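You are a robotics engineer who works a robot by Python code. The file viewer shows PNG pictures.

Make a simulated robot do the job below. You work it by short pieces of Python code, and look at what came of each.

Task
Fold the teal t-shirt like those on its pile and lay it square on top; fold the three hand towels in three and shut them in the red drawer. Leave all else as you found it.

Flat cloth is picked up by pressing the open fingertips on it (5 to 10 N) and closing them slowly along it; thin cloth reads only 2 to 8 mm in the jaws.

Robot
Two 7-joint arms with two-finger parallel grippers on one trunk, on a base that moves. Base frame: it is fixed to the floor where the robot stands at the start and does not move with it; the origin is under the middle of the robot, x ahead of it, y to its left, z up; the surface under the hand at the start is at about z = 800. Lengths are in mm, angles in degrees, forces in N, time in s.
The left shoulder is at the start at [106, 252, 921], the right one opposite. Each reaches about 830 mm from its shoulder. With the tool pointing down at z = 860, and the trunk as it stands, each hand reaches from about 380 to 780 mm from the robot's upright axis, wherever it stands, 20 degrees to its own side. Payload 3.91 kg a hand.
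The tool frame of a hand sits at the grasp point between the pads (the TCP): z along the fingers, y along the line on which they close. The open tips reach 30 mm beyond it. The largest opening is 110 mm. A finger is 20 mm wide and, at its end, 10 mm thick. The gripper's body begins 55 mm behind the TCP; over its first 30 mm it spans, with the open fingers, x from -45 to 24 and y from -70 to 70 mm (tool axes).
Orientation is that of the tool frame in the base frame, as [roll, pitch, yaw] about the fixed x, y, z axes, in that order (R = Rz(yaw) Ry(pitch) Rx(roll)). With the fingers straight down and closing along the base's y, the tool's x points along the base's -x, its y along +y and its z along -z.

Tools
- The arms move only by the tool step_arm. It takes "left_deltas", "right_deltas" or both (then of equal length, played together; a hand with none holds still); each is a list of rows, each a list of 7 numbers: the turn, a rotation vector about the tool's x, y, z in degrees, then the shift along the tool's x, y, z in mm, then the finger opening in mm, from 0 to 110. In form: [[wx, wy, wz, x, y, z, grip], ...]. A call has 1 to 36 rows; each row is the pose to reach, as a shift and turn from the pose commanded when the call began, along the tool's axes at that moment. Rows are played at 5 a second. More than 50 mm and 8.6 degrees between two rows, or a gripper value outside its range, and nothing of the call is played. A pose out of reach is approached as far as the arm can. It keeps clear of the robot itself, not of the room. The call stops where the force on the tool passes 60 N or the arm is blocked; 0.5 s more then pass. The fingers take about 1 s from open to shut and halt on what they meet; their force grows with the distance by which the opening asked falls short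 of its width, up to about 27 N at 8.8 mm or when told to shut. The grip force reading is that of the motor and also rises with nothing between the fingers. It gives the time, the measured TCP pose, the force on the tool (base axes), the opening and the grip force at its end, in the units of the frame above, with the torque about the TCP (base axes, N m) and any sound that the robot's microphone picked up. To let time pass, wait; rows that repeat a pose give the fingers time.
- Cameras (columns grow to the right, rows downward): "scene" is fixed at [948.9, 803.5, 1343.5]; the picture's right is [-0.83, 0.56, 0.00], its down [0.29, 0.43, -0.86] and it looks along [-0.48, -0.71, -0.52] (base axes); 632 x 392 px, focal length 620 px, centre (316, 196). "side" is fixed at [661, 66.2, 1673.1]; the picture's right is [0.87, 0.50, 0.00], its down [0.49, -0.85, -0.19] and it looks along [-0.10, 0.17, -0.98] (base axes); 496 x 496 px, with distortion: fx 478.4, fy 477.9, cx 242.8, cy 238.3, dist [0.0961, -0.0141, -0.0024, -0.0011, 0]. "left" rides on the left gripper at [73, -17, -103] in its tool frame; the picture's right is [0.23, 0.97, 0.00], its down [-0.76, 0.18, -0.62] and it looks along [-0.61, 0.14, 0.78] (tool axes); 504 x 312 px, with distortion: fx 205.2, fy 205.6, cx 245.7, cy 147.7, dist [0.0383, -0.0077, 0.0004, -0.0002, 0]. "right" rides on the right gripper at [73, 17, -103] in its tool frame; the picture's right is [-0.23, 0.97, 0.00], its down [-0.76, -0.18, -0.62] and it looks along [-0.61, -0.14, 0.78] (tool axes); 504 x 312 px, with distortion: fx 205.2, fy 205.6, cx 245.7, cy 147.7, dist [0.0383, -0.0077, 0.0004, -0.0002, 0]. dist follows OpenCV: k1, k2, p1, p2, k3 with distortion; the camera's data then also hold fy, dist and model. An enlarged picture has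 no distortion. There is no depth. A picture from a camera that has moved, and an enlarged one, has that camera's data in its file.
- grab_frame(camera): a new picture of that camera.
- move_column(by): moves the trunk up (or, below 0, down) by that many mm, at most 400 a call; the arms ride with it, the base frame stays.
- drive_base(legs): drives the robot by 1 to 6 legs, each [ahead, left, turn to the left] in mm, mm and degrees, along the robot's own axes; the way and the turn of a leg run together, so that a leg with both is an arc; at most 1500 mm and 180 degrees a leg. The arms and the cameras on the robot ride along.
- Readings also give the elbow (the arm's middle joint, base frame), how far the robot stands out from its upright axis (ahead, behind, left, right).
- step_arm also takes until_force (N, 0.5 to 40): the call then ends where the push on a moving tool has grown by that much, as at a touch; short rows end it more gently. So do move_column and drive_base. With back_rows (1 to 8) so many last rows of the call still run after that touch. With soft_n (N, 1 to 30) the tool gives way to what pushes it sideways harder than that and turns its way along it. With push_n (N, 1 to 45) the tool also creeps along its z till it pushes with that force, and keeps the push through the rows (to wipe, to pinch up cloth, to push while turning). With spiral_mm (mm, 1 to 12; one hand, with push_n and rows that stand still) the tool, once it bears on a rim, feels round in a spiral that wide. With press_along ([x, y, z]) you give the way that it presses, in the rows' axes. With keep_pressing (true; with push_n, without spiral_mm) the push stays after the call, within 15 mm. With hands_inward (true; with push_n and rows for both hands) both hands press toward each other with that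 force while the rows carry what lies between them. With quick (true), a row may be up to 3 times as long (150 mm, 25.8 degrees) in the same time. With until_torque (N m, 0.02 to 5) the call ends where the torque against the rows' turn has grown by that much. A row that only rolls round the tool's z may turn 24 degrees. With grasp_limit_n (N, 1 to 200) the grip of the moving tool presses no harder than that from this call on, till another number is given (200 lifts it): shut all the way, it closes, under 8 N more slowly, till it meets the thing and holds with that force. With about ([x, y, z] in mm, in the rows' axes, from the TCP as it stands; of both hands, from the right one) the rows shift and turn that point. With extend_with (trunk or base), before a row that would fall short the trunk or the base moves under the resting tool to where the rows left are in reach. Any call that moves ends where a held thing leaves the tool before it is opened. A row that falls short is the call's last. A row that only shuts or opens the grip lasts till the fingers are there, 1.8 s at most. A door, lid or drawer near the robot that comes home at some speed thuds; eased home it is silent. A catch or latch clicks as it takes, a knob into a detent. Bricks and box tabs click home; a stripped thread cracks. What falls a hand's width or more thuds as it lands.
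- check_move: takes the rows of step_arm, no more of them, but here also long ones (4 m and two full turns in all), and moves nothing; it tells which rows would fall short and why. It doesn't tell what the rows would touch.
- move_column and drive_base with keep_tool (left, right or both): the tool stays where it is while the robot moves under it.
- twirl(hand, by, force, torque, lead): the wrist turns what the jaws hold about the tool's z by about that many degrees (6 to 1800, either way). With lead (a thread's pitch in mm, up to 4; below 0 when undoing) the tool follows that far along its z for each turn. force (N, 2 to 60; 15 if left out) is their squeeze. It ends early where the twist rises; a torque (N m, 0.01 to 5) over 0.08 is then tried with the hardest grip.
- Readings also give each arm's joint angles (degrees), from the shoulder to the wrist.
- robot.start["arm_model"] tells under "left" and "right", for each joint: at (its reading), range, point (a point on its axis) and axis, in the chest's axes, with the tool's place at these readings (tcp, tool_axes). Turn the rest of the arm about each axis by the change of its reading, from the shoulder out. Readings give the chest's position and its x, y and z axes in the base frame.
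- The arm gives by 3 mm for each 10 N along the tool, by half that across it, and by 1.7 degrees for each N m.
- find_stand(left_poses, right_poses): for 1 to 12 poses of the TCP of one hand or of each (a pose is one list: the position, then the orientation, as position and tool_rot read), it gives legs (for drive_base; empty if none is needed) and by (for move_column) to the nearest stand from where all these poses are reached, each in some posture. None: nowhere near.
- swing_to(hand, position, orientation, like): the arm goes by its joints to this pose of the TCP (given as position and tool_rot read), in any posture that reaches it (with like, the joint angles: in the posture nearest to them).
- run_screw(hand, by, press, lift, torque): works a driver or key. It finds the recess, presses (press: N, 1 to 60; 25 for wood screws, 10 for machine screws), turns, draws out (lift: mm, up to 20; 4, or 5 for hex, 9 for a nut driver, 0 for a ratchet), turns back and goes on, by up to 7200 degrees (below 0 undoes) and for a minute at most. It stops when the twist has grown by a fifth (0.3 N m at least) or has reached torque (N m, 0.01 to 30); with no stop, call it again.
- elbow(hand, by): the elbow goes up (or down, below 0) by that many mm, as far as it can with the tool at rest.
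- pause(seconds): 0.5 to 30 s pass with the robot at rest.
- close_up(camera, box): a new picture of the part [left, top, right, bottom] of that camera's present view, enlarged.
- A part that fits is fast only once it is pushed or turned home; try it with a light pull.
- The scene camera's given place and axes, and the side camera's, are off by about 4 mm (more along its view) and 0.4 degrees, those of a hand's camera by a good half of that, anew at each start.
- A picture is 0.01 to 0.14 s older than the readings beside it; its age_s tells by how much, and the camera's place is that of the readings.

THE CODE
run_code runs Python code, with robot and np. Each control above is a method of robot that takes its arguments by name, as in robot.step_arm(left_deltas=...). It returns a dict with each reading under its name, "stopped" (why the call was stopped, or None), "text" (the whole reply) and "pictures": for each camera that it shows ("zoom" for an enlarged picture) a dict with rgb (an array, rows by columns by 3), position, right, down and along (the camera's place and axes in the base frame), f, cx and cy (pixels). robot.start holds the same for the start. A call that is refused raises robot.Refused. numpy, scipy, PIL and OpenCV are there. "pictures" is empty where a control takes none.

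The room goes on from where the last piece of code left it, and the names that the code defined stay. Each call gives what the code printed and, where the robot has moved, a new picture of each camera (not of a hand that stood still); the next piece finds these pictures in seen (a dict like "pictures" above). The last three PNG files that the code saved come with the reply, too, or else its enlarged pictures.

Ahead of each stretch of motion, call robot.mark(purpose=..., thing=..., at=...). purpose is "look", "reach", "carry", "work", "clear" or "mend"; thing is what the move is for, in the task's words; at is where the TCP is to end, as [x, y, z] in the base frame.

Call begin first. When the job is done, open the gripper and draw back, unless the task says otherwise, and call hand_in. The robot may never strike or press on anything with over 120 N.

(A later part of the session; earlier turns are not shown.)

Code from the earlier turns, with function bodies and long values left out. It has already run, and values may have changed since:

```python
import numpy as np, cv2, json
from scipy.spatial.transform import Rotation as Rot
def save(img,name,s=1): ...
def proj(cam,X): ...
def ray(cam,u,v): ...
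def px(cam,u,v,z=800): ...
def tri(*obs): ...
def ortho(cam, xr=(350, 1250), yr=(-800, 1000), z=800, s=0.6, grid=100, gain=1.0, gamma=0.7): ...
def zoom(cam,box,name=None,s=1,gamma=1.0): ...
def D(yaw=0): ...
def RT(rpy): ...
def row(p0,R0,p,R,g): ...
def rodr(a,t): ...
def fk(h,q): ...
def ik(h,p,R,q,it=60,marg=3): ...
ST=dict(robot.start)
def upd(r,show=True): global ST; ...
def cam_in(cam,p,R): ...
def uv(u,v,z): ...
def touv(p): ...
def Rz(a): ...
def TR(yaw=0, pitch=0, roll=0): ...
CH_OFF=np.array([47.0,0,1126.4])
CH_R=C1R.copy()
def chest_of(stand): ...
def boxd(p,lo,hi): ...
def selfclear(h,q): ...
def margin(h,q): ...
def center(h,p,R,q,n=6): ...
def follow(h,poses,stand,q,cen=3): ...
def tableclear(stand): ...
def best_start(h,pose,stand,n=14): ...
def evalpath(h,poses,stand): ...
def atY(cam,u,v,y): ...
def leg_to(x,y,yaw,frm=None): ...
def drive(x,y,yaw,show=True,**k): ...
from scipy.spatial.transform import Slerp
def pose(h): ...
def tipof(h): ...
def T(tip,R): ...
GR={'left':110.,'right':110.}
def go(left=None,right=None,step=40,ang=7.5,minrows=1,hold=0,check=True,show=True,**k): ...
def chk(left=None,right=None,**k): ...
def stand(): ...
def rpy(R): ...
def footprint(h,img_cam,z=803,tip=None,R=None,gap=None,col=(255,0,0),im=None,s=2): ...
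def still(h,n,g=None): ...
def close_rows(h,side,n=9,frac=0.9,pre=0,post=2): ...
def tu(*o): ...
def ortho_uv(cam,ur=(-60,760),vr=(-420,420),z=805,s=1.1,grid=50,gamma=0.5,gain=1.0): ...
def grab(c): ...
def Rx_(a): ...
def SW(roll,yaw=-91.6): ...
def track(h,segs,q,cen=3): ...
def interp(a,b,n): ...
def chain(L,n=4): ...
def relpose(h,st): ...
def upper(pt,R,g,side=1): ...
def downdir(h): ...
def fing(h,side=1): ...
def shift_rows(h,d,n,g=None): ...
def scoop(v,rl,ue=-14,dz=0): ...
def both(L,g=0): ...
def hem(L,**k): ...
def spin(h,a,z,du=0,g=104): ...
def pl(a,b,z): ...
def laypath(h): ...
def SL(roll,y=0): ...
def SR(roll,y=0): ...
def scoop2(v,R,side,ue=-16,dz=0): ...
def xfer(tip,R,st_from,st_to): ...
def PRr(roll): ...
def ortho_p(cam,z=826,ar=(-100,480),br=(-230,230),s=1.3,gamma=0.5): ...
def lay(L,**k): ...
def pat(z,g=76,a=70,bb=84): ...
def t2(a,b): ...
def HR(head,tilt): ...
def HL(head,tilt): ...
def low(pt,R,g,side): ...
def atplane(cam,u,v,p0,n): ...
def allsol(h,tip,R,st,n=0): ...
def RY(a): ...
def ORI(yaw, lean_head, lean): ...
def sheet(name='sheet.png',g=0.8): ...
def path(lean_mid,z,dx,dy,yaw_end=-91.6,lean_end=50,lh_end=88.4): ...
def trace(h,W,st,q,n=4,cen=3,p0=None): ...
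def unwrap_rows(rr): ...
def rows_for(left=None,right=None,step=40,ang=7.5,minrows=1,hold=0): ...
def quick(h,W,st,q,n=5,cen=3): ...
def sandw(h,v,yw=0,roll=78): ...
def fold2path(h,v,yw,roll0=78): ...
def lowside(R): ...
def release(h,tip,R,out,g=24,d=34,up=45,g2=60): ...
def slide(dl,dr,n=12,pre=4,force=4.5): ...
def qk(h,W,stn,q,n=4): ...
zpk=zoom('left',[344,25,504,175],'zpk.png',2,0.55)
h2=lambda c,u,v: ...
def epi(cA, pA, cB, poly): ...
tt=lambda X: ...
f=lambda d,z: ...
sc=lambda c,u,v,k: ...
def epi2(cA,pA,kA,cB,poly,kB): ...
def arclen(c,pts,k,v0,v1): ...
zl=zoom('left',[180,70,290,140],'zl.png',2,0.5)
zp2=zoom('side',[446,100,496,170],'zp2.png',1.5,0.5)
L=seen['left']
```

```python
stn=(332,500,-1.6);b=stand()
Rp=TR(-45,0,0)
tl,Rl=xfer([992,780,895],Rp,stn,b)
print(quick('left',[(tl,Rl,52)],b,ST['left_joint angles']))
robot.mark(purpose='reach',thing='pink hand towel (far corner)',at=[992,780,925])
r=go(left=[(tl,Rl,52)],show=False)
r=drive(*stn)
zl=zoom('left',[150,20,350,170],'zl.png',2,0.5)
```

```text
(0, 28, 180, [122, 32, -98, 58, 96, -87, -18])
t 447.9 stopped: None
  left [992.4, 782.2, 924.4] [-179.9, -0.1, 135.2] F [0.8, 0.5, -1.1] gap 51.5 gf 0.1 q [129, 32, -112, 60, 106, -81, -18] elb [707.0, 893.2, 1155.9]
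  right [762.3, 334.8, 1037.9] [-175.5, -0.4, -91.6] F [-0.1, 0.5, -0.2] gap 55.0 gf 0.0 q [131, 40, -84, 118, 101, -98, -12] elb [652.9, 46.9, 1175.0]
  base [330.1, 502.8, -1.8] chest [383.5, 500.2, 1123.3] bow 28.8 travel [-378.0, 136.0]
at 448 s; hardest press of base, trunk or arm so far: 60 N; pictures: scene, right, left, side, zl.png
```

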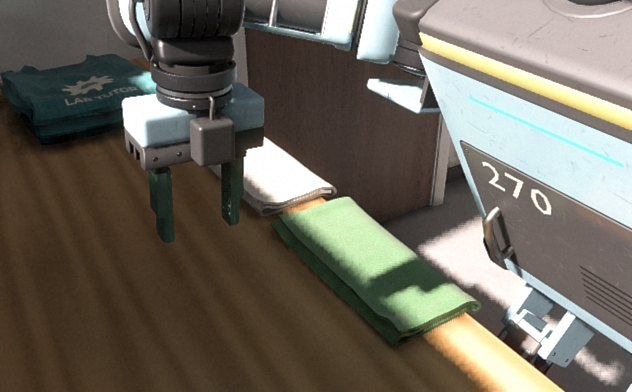

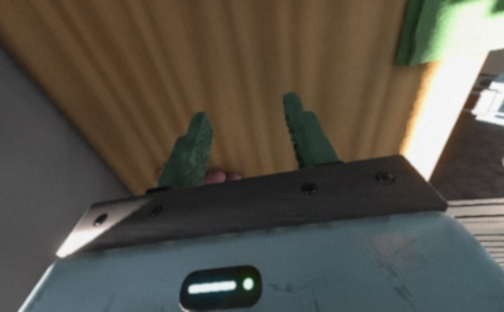

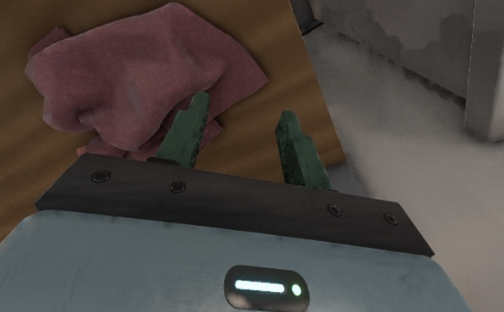

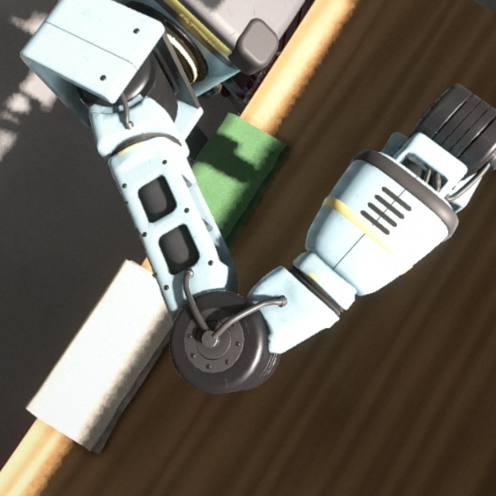

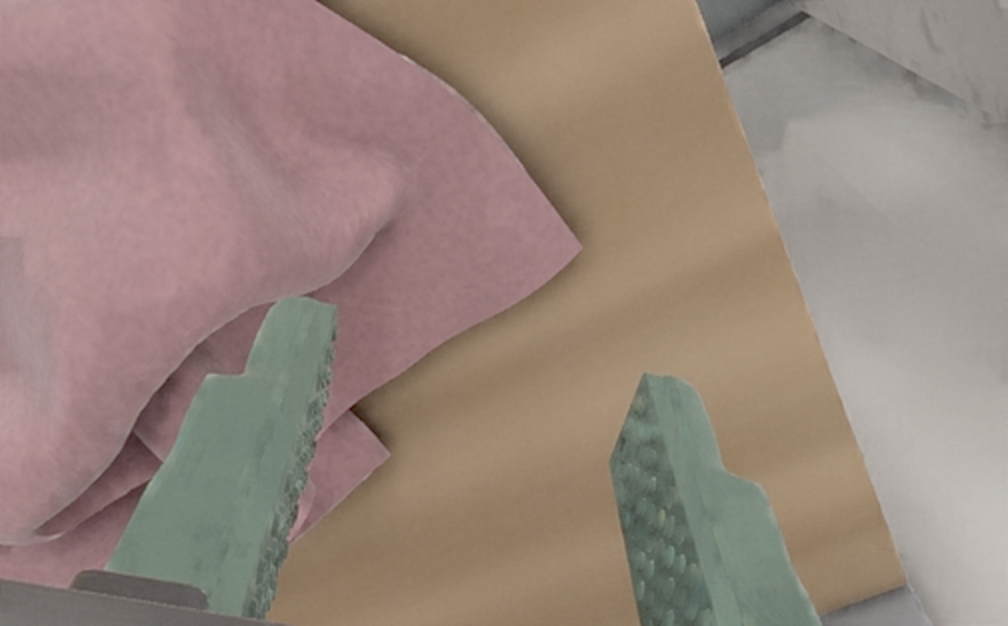

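```python
print(tri(sc(zl,582,247,2),sc(zpk,977,66,2)),px(zl,291,123.5,804))
for q in [(520,165),(455,92),(400,55),(320,2),(520,298),(430,352),(352,408),(390,455),(395,195),(340,275),(250,305)]: print(q,px(zl,q[0]/2,q[1]/2,804))
print('hump tip',tri(sc(zl,398,190,2),sc(zpk,843,120,2)))
im=ortho(seen['left'],xr=(820,1120),yr=(540,880),z=804,s=2.4,grid=20,gamma=0.5);save(im,'o.png')
```

```text
(array([1012.9,  800.2,  803.8]), [0.4, 0.4]) [1012.9  799.8  804. ]
(520, 165) [986.7 796.4 804. ]
(455, 92) [964.5 791.6 804. ]
(400, 55) [951.3 785.1 804. ]
(320, 2) [933.4 776.  804. ]
(520, 298) [1016.5  778.9  804. ]
(430, 352) [1017.   749.1  804. ]
(352, 408) [1020.   719.2  804. ]
(390, 455) [1039.4  719.   804. ]
(395, 195) [976.3 765.9 804. ]
(340, 275) [985.7 741.2 804. ]
(250, 305) [979.5 715.1 804. ]
hump tip (array([974.8, 769.7, 806.1]), [1.9, 1.9])
at 448 s; hardest press of base, trunk or arm so far: 60 N; pictures: o.png
```

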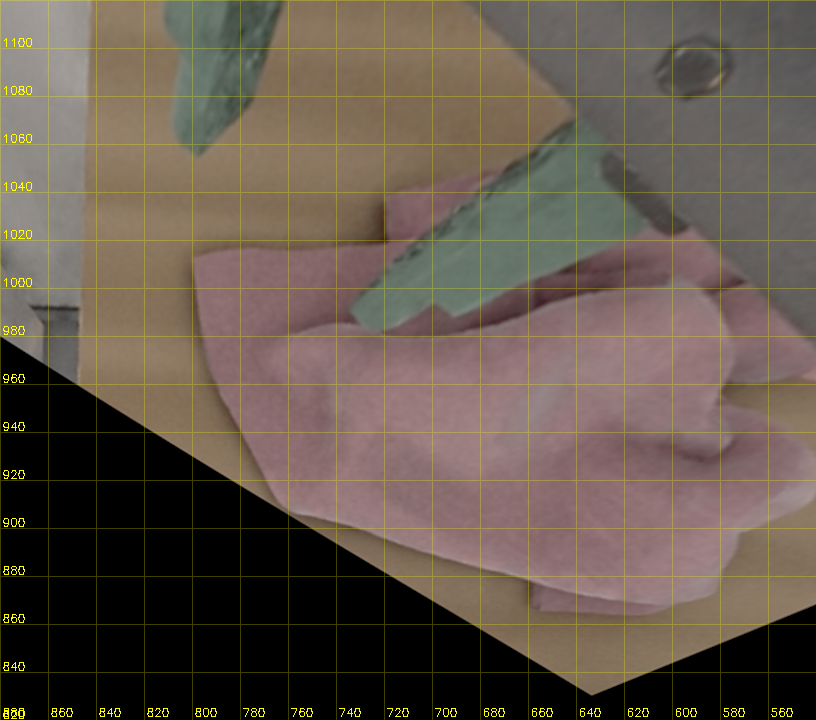

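```python
Rp=TR(-38,0,-4);c=np.array([1006.2,791.3,0])
robot.mark(purpose='reach',thing='pink hand towel (far corner)',at=[1006,791,832])
go(left=[(c+[0,0,840],Rp,43),(c+[0,0,808],Rp,43)],step=20,show=False)
r=upd(robot.step_arm(left_deltas=still('left',5),push_n=7),False);print(tipof('left'),ST['left_wrist_force'])
r=upd(robot.step_arm(left_deltas=close_rows('left',-1,n=9,frac=0.9,post=3),push_n=7));GR['left']=0
zl=zoom('left',[170,40,320,180],'zl.png',1.6,0.5)
```

```text
[1005.8  791.   800.4] [-1.1, 0.6, 7.3]
t 453.1 stopped: None
  left [995.6, 777.4, 830.9] [-176.1, 0.1, 142.1] F [2.0, 1.6, 6.0] gap 5.1 gf 8.2 q [117, 28, -108, 51, 105, -76, -16] elb [718.0, 875.9, 1096.1]
  right [761.8, 334.8, 1038.0] [-175.5, -0.4, -91.6] F [-0.1, 0.3, -0.2] gap 55.0 gf 0.0 q [131, 40, -84, 118, 101, -98, -12] elb [654.0, 47.1, 1175.0]
  base [330.3, 503.1, -1.8] chest [382.9, 500.1, 1123.4] bow 28.7 travel [-378.0, 136.0]
at 453 s; hardest press of base, trunk or arm so far: 60 N; pictures: scene, left, side, zl.png
```

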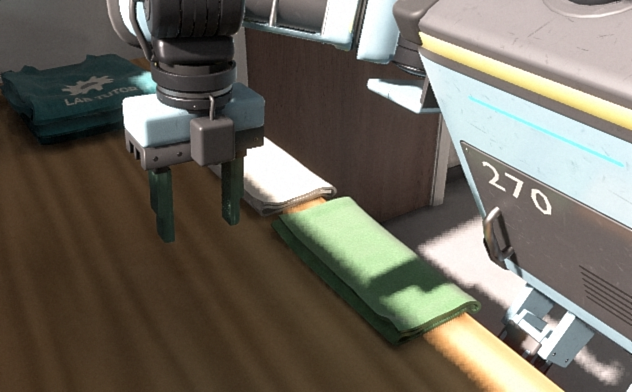

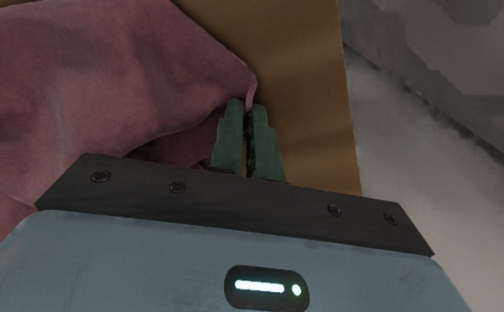

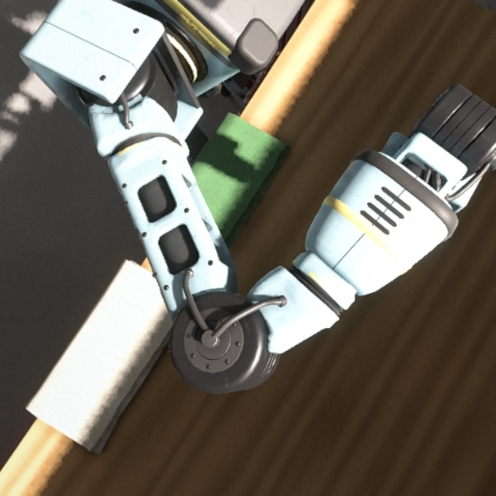

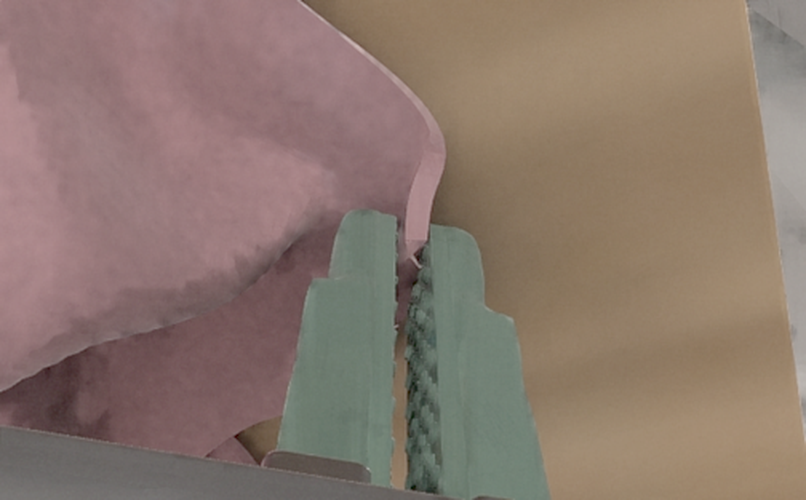

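```python
t0=tipof('left')
r=go(left=[(t0+[0,0,3],Rp,0)],minrows=2,hold=4)
zl=zoom('left',[200,60,300,160],'zl.png',1.6,0.5)
```

```text
t 454.4 stopped: None
  left [995.4, 776.9, 831.3] [-176.1, 0.0, 142.1] F [1.0, 1.4, 2.8] gap 5.1 gf 7.9 q [117, 28, -108, 51, 105, -76, -16] elb [718.1, 875.0, 1096.0]
  right [761.8, 334.8, 1038.1] [-175.5, -0.4, -91.6] F [-0.1, 0.2, -0.2] gap 55.0 gf 0.0 q [131, 40, -84, 118, 101, -98, -12] elb [654.0, 46.9, 1176.0]
  base [330.3, 503.1, -1.8] chest [383.2, 500.2, 1123.3] bow 28.7 travel [-378.0, 136.0]
at 454 s; hardest press of base, trunk or arm so far: 60 N; pictures: scene, side, zl.png
```

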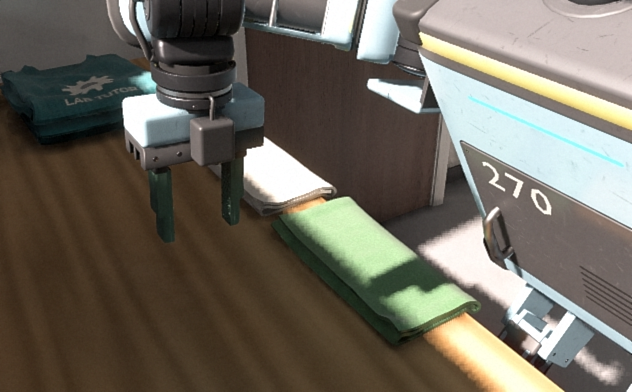

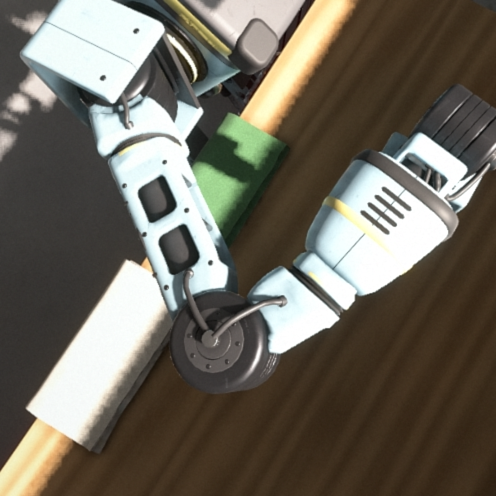

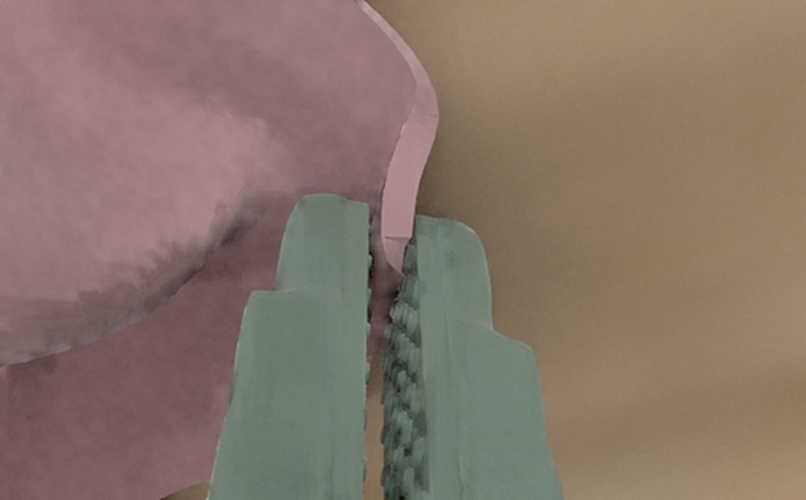

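```python
rows=[[0,0,0,0,0,0,0]]*2+[[0,0,0,0,3.0,0,12]]*2+[[0,0,0,0,0,0,0]]*6
r=upd(robot.step_arm(left_deltas=rows,push_n=4));GR['left']=0
zl=zoom('left',[200,60,300,160],'zl.png',1.6,0.5)
```

```text
t 456.6 stopped: None
  left [995.5, 777.3, 831.1] [-176.0, 0.2, 142.0] F [1.6, 0.2, 3.9] gap 5.3 gf 6.6 q [117, 28, -108, 51, 105, -76, -16] elb [717.0, 877.2, 1096.0]
  right [761.8, 334.7, 1038.0] [-175.5, -0.4, -91.6] F [-0.1, 0.3, -0.3] gap 55.0 gf 0.1 q [131, 40, -84, 118, 101, -98, -12] elb [653.9, 46.9, 1175.1]
  base [330.3, 503.0, -1.8] chest [383.2, 500.1, 1123.3] bow 28.7 travel [-378.0, 136.0]
at 457 s; hardest press of base, trunk or arm so far: 60 N; pictures: scene, side, zl.png
```

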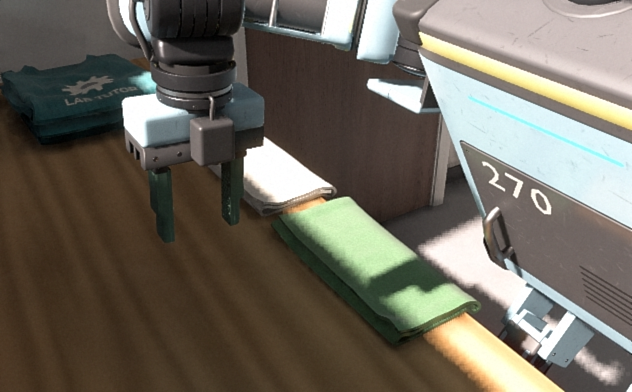

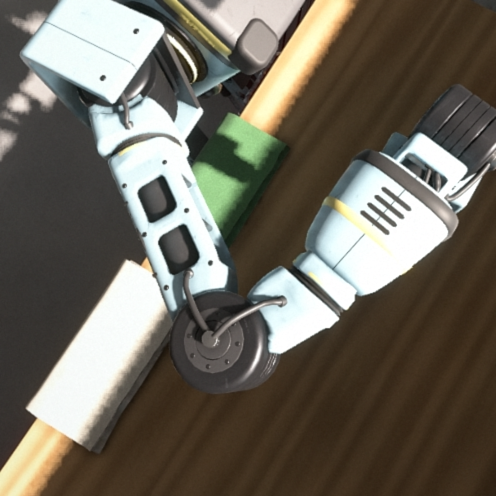

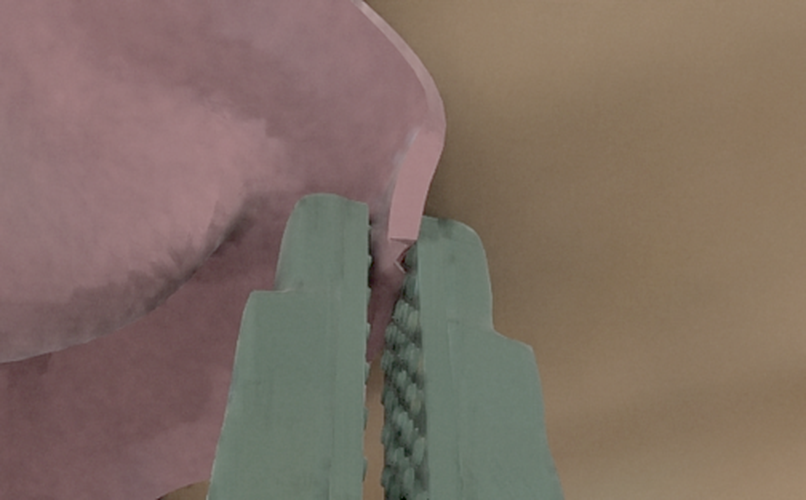

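```python
t0=tipof('left')
r=go(left=[(t0+[0,0,6],Rp,0)],minrows=4,hold=4)
zl=zoom('left',[200,60,300,160],'zl.png',1.6,0.5)
```

```text
t 458.3 stopped: None
  left [994.8, 777.5, 834.4] [-176.0, 0.0, 142.0] F [0.5, 0.3, -0.6] gap 5.1 gf 6.1 q [118, 29, -108, 51, 105, -76, -16] elb [717.0, 878.0, 1098.0]
  right [762.0, 334.9, 1038.0] [-175.5, -0.4, -91.6] F [-0.1, 0.1, -0.2] gap 55.0 gf 0.0 q [131, 40, -84, 118, 101, -98, -12] elb [654.1, 47.0, 1175.9]
  base [330.3, 503.1, -1.8] chest [383.5, 500.2, 1123.3] bow 28.7 travel [-378.0, 136.0]
at 458 s; hardest press of base, trunk or arm so far: 60 N; pictures: scene, left, side, zl.png
```

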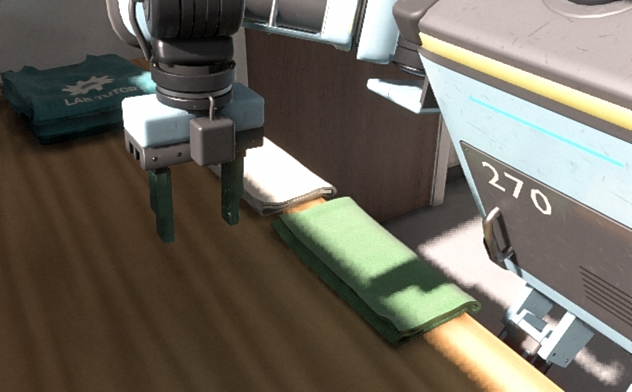

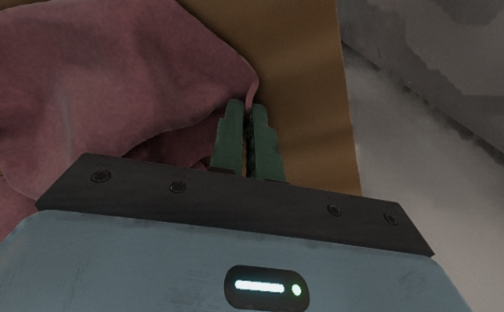

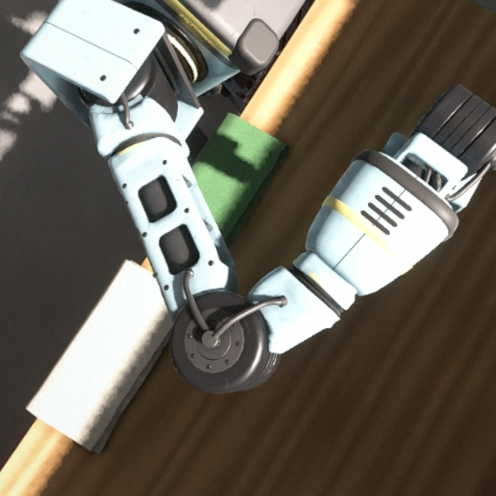

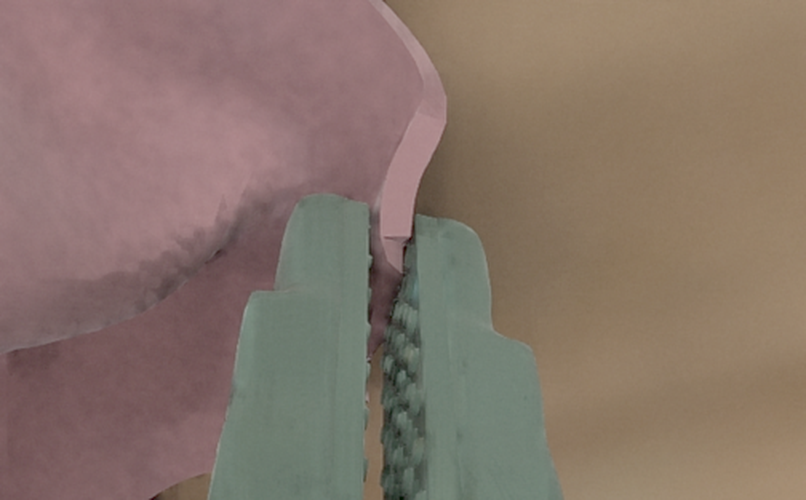

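```python
robot.mark(purpose='carry',thing='pink hand towel',at=[520,530,1355])
r=go(left=[(np.array([985,768,845.]),TR(-38,0,0),0),(np.array([935,725,945.]),TR(-38,4,4),0)],step=25)
zl=zoom('left',[200,60,300,160],'zl.png',1.6,0.5)
```

```text
t 460.2 stopped: None
  left [932.6, 724.0, 975.5] [176.2, 3.7, 142.0] F [0.5, 0.1, -0.8] gap 4.8 gf 6.0 q [136, 38, -108, 86, 100, -81, 9] elb [684.1, 923.9, 1189.9]
  right [762.0, 334.7, 1038.4] [-175.5, -0.4, -91.6] F [-0.2, 0.4, -0.4] gap 55.0 gf 0.1 q [131, 40, -84, 118, 101, -98, -12] elb [653.7, 47.0, 1174.8]
  base [330.3, 503.0, -1.8] chest [383.5, 500.1, 1123.0] bow 28.8 travel [-378.0, 136.0]
at 460 s; hardest press of base, trunk or arm so far: 60 N; pictures: scene, left, side, zl.png
```

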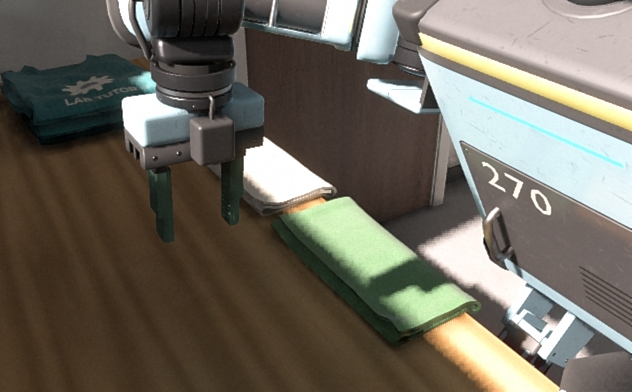

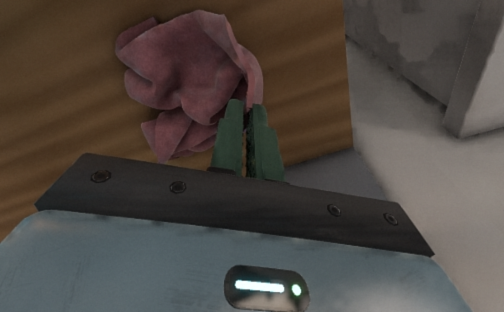

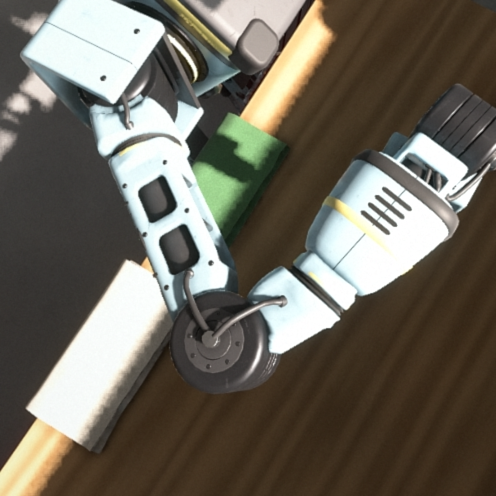

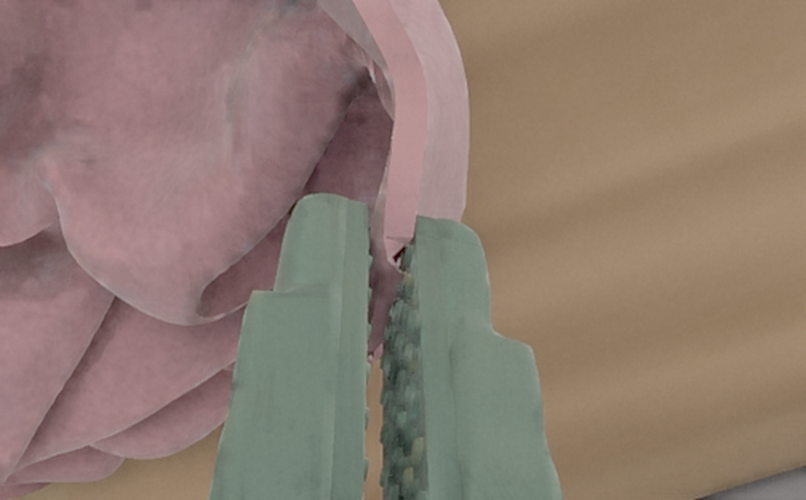

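```python
b=stand();Rh=TR(-38,17,15)
WL=[(np.array([865,640,1060.]),TR(-38,9,8),0),(np.array([850,575,1200.]),TR(-38,14,12),0),(np.array([b[0]+535,b[1]+45,1318.]),Rh,0)]
tr0=tipof('right')
WR=[(tr0+[0,-15,10],SR(5),56),(tr0+[25,-30,45],TR(82,28),52),(np.array([b[0]+490,b[1]-235,1085.]),TR(72,62),48)]
trace('left',WL,b,ST['left_joint angles']);trace('right',WR,b,ST['right_joint angles'])
r=go(left=WL,right=WR,step=35,show=False);print(ST['left_finger_gap'],ST['left_wrist_force'])
r=drive(-25,470,-1.6)
```

```text
0 [134, 37, -105, 84, 98, -82, 9] clr 182 elb [ 682.  924. 1182.]
   4 [142, 34, -93, 99, 99, -92, 29] clr 142 elb [ 677.  907. 1230.]
   8 [155, 21, -88, 85, 105, -101, 31] clr 119 elb [ 664.  838. 1306.]
   12 [163, 7, -86, 56, 104, -109, 17] clr 94 elb [ 640.  757. 1352.]
  err 0 marg 6 clear 94
   0 [134, 40, -88, 117, 102, -95, -13] clr 111 elb [ 643.   48. 1191.]
   4 [138, 43, -91, 117, 104, -93, -16] clr 110 elb [ 628.   36. 1206.]
   8 [127, 57, -77, 111, 114, -82, -26] clr 175 elb [ 582.  -20. 1154.]
   12 [104, 72, -60, 110, 130, -57, -43] clr 207 elb [ 504.  -64. 1100.]
  err 0 marg 20 clear 110
4.8 [0.3, 0.3, -1.3]
t 466.3 stopped: None
  left [499.4, 515.5, 1344.6] [164.9, 17.2, 142.1] F [0.2, 0.3, -1.1] gap 4.8 gf 5.7 q [167, 8, -92, 58, 109, -106, 17] elb [278.1, 728.9, 1361.0]
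  right [461.2, 211.0, 1099.0] [-179.8, 61.9, -107.4] F [-0.4, 0.1, 0.0] gap 49.0 gf 0.0 q [107, 74, -63, 112, 131, -56, -43] elb [156.0, -100.1, 1102.9]
  base [-21.0, 470.6, -1.3] chest [30.4, 466.4, 1123.1] bow 28.7 travel [-378.0, 136.0]
at 467 s; hardest press of base, trunk or arm so far: 60 N; pictures: scene, right, left, side
```

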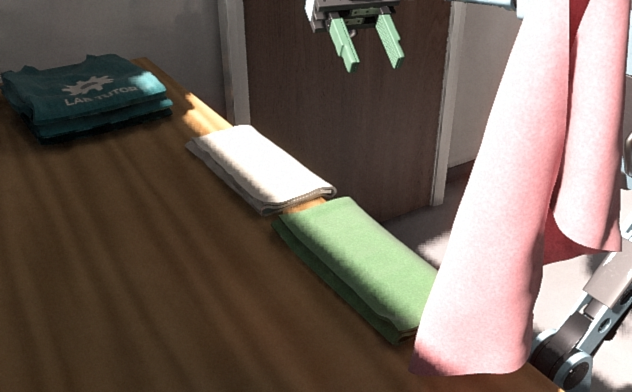

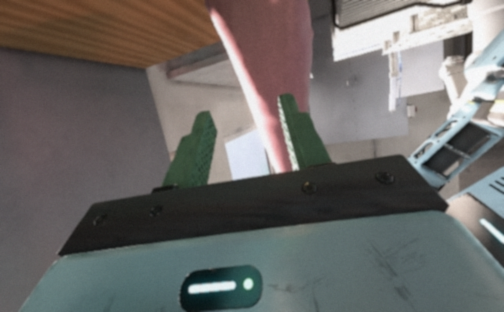

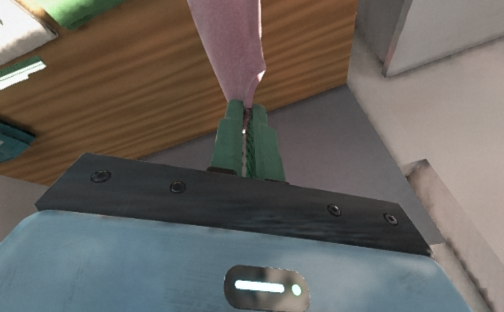

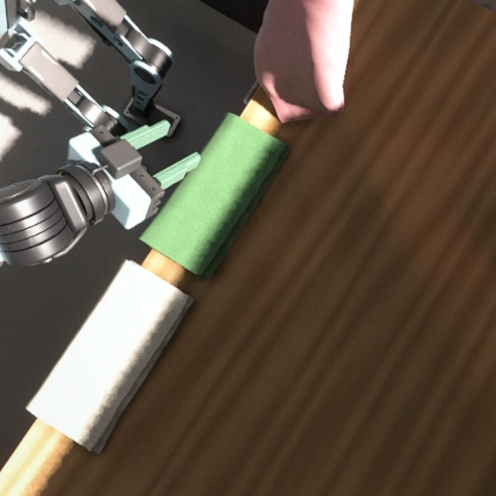

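```python
zc=zoom('scene',[400,0,632,392],'zc.png',2,1.0)
zl=zoom('left',[160,0,330,130],'zl.png',1.6,0.7)
zr=zoom('right',[180,0,340,180],'zr.png',1.6,0.8)
rigR=seen['right']
```

```text
at 471 s; hardest press of base, trunk or arm so far: 60 N; pictures: zc.png, zl.png, zr.png
```

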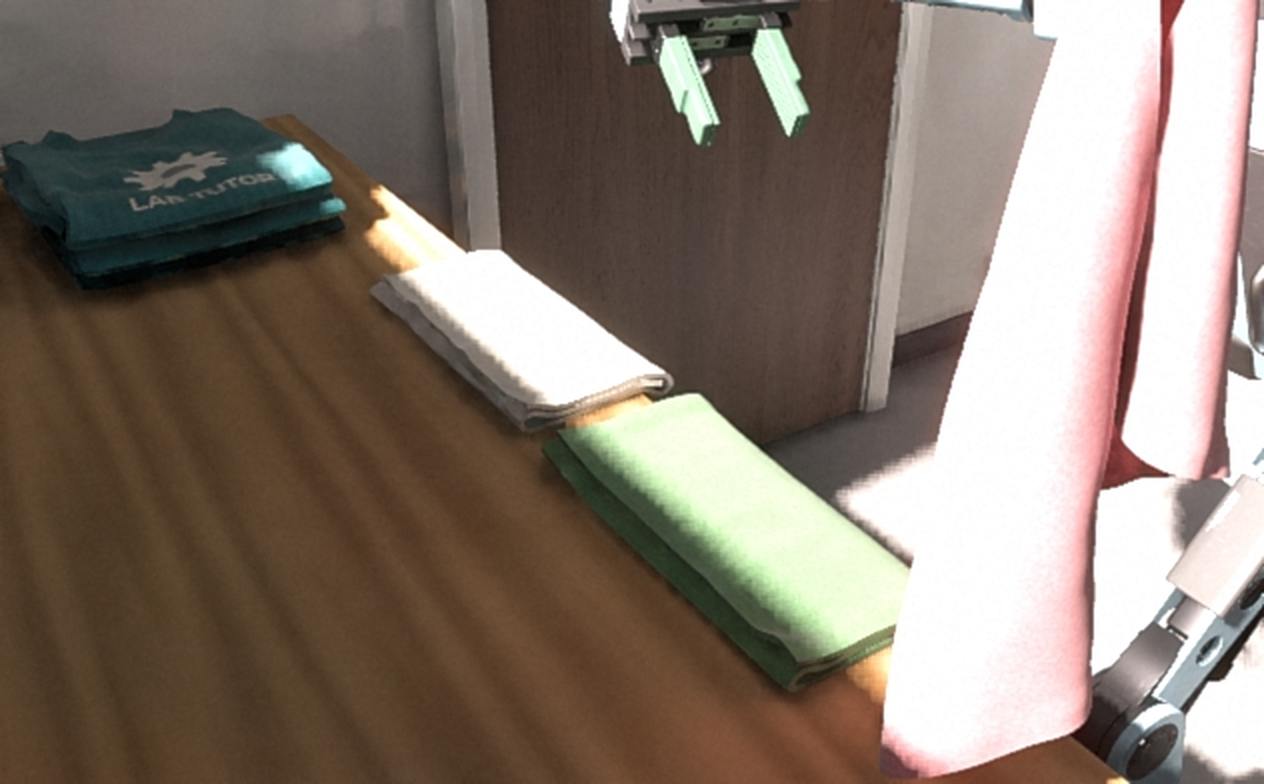

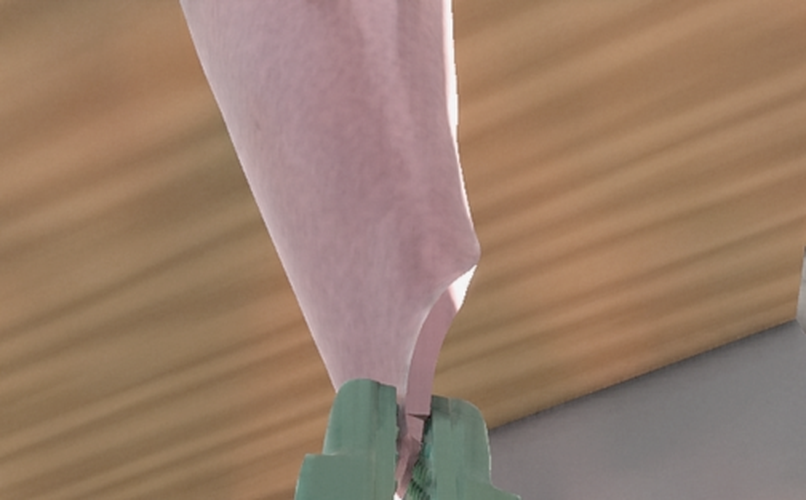

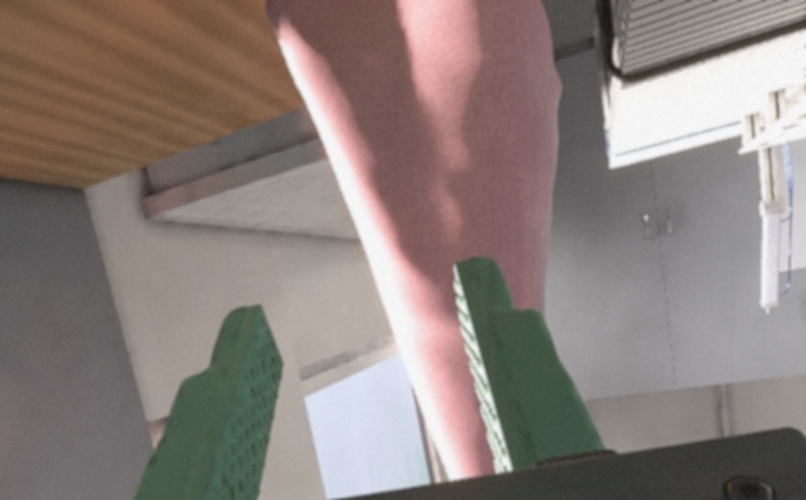

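```python
b=stand()
WL=[(np.array([520,520,1342.]),TR(-10,32,12),0),(np.array([528,520,1345.]),TR(25,45,4),0),(np.array([535,520,1325.]),TR(55,50,-4),0)]
trace('left',WL,b,ST['left_joint angles'])
tr0=tipof('right')
WR=[(tr0+[0,20,0],TR(68,62),48),(tr0+[-5,70,0],TR(58,62),48),(np.array([455,345,1080.]),TR(50,62),48)]
print(quick('right',WR,b,ST['right_joint angles']))
robot.mark(purpose='reach',thing='pink hand towel (second corner)',at=[float(x) for x in T(WR[-1][0],WR[-1][1])])
r=go(left=WL,right=WR,ang=7.5,hold=5)
zc=zoom('scene',[400,60,632,392])
zl=zoom('left',[120,0,330,130],'zl.png',1.6,0.7)
zr=zoom('right',[180,0,400,180],'zr.png',1.6,0.8)
```

```text
0 [164, 7, -88, 57, 106, -108, 17] clr 96 elb [ 282.  728. 1356.]
   4 [166, 7, -87, 60, 95, -107, 46] clr 97 elb [ 275.  726. 1363.]
   8 [167, 1, -92, 59, 86, -111, 76] clr 79 elb [ 270.  689. 1366.]
   11 [167, -7, -102, 51, 87, -112, 88] clr 62 elb [ 269.  646. 1357.]
  err 16 marg 3 clear 62
(0, 9, 105, [99, 61, -53, 135, 74, -53, 25])
CHECK: left hand would fall short: row 7, 8, 9, 10, 11, 12, 13, 14, 15, 16, 17, 18 (row 7: the arm would meet the robot's body; short by 1.0 mm and 3.0 degrees; the last pose is in reach with the trunk moved by 50.0 mm; with extend_with the robot looks for a place from which the rows are in reach)
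Traceback (most recent call last):
  File "code201", line 8, in <module>
    r=go(left=WL,right=WR,ang=7.5,hold=5)
  File "code17", line 40, in go
    print('CHECK:',c); raise RuntimeError('short')
                       ^^^^^^^^^^^^^^^^^^^^^^^^^^^
RuntimeError: short
at 471 s; hardest press of base, trunk or arm so far: 60 N; pictures: scene, side
```

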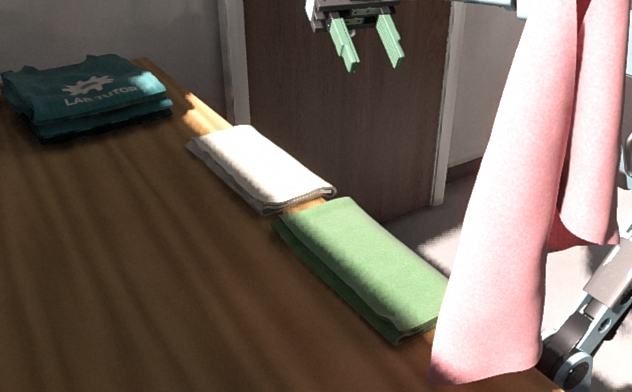

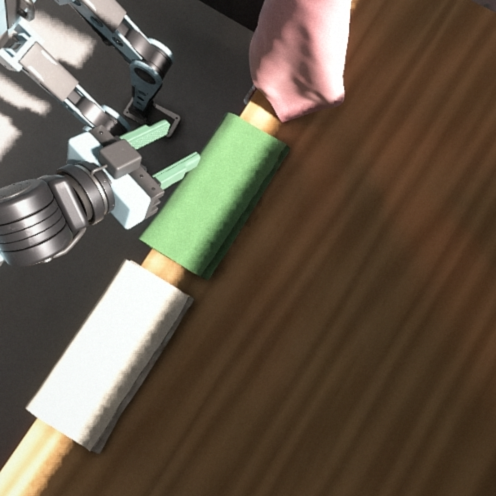

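```python
qL=ST['left_joint angles']
for y in (540,600):
  for yaw,ph,ro in ((55,45,-25),(40,50,-15),(30,55,0),(70,40,-40),(88,35,-45),(55,50,-4)):
    tip=np.array([530,y,1320.])
    Re=TR(yaw,ph,ro);sl=Slerp([0,1],Rot.concatenate([pose('left')[1],Re]))
    W=[(tipof('left')*0.5+tip*0.5+[0,0,18],sl(0.5),0),(tip,Re,0)]
    c=robot.check_move(**rows_for(left=W))['text']
    print(y,yaw,ph,ro,np.round(Re.apply([0,0,1]),2),quick('left',W,b,qL),c[:90])
```

```text
540 55 45 -25 [ 0.71  0.28 -0.64] (0, 6, 96, [163, 12, -88, 79, 80, -107, 105]) left hand would fall short: row 7, 8, 9, 10, 11, 12 (row 7: the arm would meet the robot's
540 40 50 -15 [ 0.73  0.28 -0.62] (0, 6, 96, [160, 12, -84, 81, 75, -109, 94]) left hand would fall short: row 6, 7, 8, 9, 10 (row 6: the arm would meet the robot's body
540 30 55 0 [ 0.71  0.41 -0.57] (0, 3, 96, [167, 8, -95, 78, 80, -108, 89]) left hand would fall short: row 6, 7, 8, 9, 10 (row 6: the arm would meet the robot's body
540 70 40 -40 [ 0.77  0.24 -0.59] (0, 6, 96, [160, 14, -83, 85, 74, -107, 118]) left hand would fall short: row 8, 9, 10, 11, 12, 13 (row 8: the arm would meet the robot'
540 88 35 -45 [ 0.72  0.38 -0.58] (0, 5, 96, [165, 9, -92, 79, 78, -109, 133]) left hand would fall short: row 7, 8, 9, 10, 11, 12, 13, 14, 15 (row 7: the arm would meet
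540 55 50 -4 [ 0.5   0.59 -0.64] (11, 3, 78, [167, 0, -98, 61, 87, -112, 82]) left hand would fall short: row 6, 7, 8, 9, 10, 11, 12 (row 6: the arm would meet the robo
600 55 45 -25 [ 0.71  0.28 -0.64] (0, 6, 96, [163, 21, -87, 87, 79, -107, 102]) left hand would fall short: row 10, 11, 12 (row 10: the arm would meet the robot's body; s
600 40 50 -15 [ 0.73  0.28 -0.62] (0, 6, 96, [160, 22, -84, 89, 76, -109, 91]) left hand would fall short: row 8, 9, 10 (row 8: the arm would meet the robot's body; shor
600 30 55 0 [ 0.71  0.41 -0.57] (0, 3, 96, [163, 18, -89, 86, 74, -112, 86]) left hand would fall short: row 6, 7, 8, 9, 10 (row 6: the arm would meet the robot's body
600 70 40 -40 [ 0.77  0.24 -0.59] (0, 6, 96, [159, 23, -82, 92, 73, -108, 115]) left hand would fall short: row 10, 11, 12, 13 (row 10: the arm would meet the robot's bod
600 88 35 -45 [ 0.72  0.38 -0.58] (0, 4, 96, [163, 19, -88, 87, 75, -111, 130]) left hand would fall short: row 10, 11, 12, 13, 14, 15 (row 10: the arm would meet the rob
600 55 50 -4 [ 0.5   0.59 -0.64] (12, 3, 96, [167, 9, -97, 70, 86, -112, 82]) every row is in reach
at 474 s; hardest press of base, trunk or arm so far: 60 N; pictures: scene, side
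```

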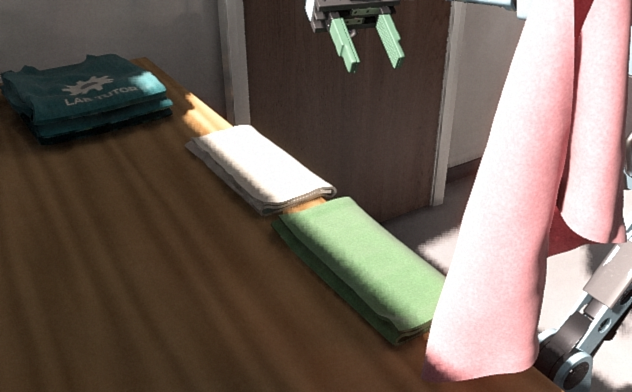

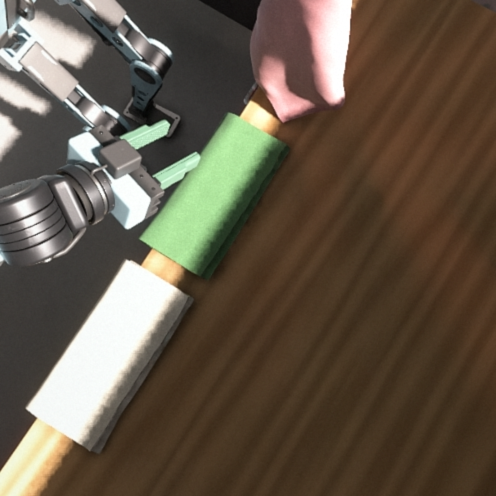

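```python
CH200=(CH_OFF.copy(),CH_R.copy())
def setchest():
    global CH_OFF,CH_R
    b=stand();Rb=Rz(b[2]).as_matrix()
    CH_OFF=Rb.T@(np.array(ST['chest position'])-[b[0],b[1],0]);A_=np.array(ST['chest axes']).T;CH_R=Rb.T@A_
r=upd(robot.move_column(by=115));setchest()
print(CH200,CH_OFF,CH_R,tipof('left'),tipof('right'))
b=stand();qL=ST['left_joint angles']
for y in (520,):
  for yaw,ph,ro in ((55,50,-4),(55,55,-15),(70,55,0),(88,50,0),(40,55,5)):
    tip=np.array([530,y,1330.])
    Re=TR(yaw,ph,ro);sl=Slerp([0,1],Rot.concatenate([pose('left')[1],Re]))
    W=[(tipof('left')*0.4+tip*0.6,sl(0.5),0),(tip,Re,0)]
    c=robot.check_move(**rows_for(left=W))['text']
    print(y,yaw,ph,ro,np.round(Re.apply([0,0,1]),2),quick('left',W,b,qL),c[:90])
```

```text
t 476.0 stopped: None
  left [501.9, 515.8, 1457.8] [165.0, 17.1, 142.1] F [0.1, 0.3, -0.9] gap 4.8 gf 6.0 q [137, 2, -69, 46, 83, -115, 10] elb [274.1, 694.0, 1438.9]
  right [463.2, 210.9, 1212.3] [179.6, 61.9, -107.9] F [0.2, 0.1, -0.1] gap 49.0 gf 0.0 q [66, 55, -28, 102, 113, -73, -36] elb [169.0, -52.9, 1141.9]
  base [-21.2, 470.6, -1.3] chest [-16.6, 467.1, 1244.3] bow 12.5 travel [-493.0, 21.0]
(array([  47. ,    0. , 1126.4]), array([[ 0.8789,  0.    ,  0.4771],
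       [ 0.    ,  1.    ,  0.    ],
       [-0.4771,  0.    ,  0.8789]])) [   4.67822167   -3.3947374  1244.3       ] [[ 9.76334270e-01 -6.88458701e-04  2.16455469e-01]
 [ 7.50614461e-04  1.00004178e+00  1.08001995e-05]
 [-2.16500000e-01  2.00000000e-04  9.76300000e-01]] [ 513.4  516.7 1430.1] [ 471.1  236.1 1198.2]
520 55 50 -4 [ 0.5   0.59 -0.64] (0, 8, 59, [148, -7, -118, 64, 97, -102, 108]) every row is in reach
520 55 55 -15 [ 0.67  0.5  -0.55] (0, 8, 75, [148, 1, -112, 80, 84, -98, 115]) every row is in reach
520 70 55 0 [ 0.28  0.77 -0.57] (10, 3, 46, [144, -20, -131, 42, 103, -112, 107]) left hand would fall short: row 12, 13, 14, 15 (row 12: the arm would meet the robot's bod
520 88 50 0 [ 0.03  0.77 -0.64] (16, 3, 46, [145, -20, -134, 37, 112, -112, 93]) left hand would fall short: row 11, 12, 13, 14, 15, 16, 17 (row 11: the arm would meet the
520 40 55 5 [ 0.57  0.59 -0.57] (0, 8, 61, [149, -6, -117, 70, 91, -101, 103]) every row is in reach
at 477 s; hardest press of base, trunk or arm so far: 60 N; pictures: scene, right, left, side
```

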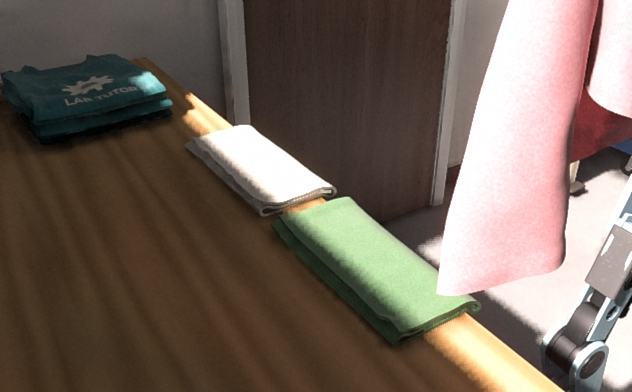

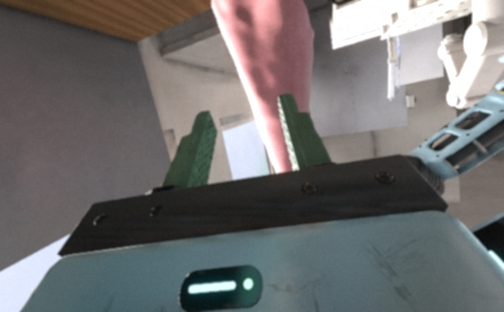

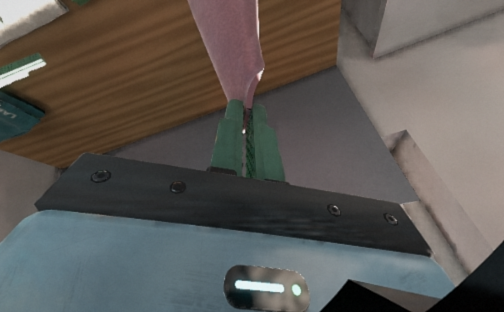

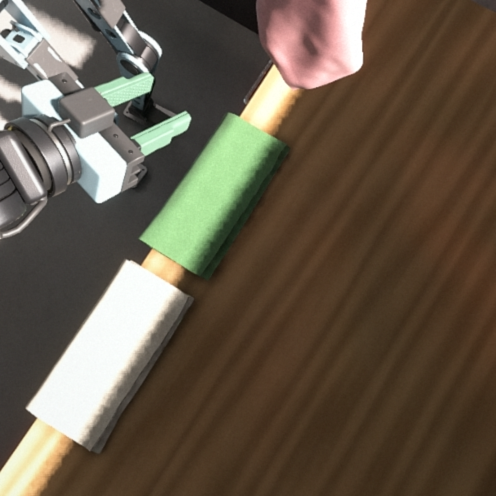

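```python
rigR2=seen['right']
print('rig table corner',tri((rigR,335,58),(rigR2,333,47)))
Re=TR(55,52,-8);sl=Slerp([0,1],Rot.concatenate([pose('left')[1],Re]));tip=np.array([535,510,1328.])
WL=[(tipof('left')*0.45+tip*0.55,sl(0.5),0),(tip,Re,0)]
tr0=tipof('right');te=np.array([440,335,1078.])
WR=[(tr0*0.55+te*0.45,TR(60,62),48),(te,TR(48,62),44)]
print(quick('right',WR,b,ST['right_joint angles']))
robot.mark(purpose='reach',thing='pink hand towel (second corner)',at=[float(x) for x in T(WR[-1][0],WR[-1][1])])
r=go(left=WL,right=WR,ang=7.5,hold=5)
zl=zoom('left',[120,0,380,160],'zl.png',1.6,0.7)
zr=zoom('right',[140,0,400,180],'zr.png',1.6,0.7)
```

```text
rig table corner (array([ 404.6, 2765.3,  707.7]), [3.3, 3.3])
(0, 13, 154, [51, 55, -42, 131, 57, -48, 15])
t 481.6 stopped: None
  left [515.7, 493.1, 1348.0] [-171.9, 52.2, -125.0] F [0.7, 0.7, -1.5] gap 4.6 gf 5.4 q [144, -5, -110, 67, 86, -105, 110] elb [259.9, 657.0, 1449.9]
  right [420.9, 315.5, 1093.4] [-179.6, 62.2, -131.7] F [-0.2, 0.2, -0.4] gap 43.0 gf 0.1 q [48, 53, -39, 131, 56, -50, 14] elb [134.0, -43.9, 1080.9]
  base [-21.3, 470.6, -1.3] chest [-18.5, 467.6, 1244.8] bow 12.3 travel [-493.0, 21.0]
at 483 s; hardest press of base, trunk or arm so far: 60 N; pictures: scene, right, left, side, zl.png, zr.png
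```

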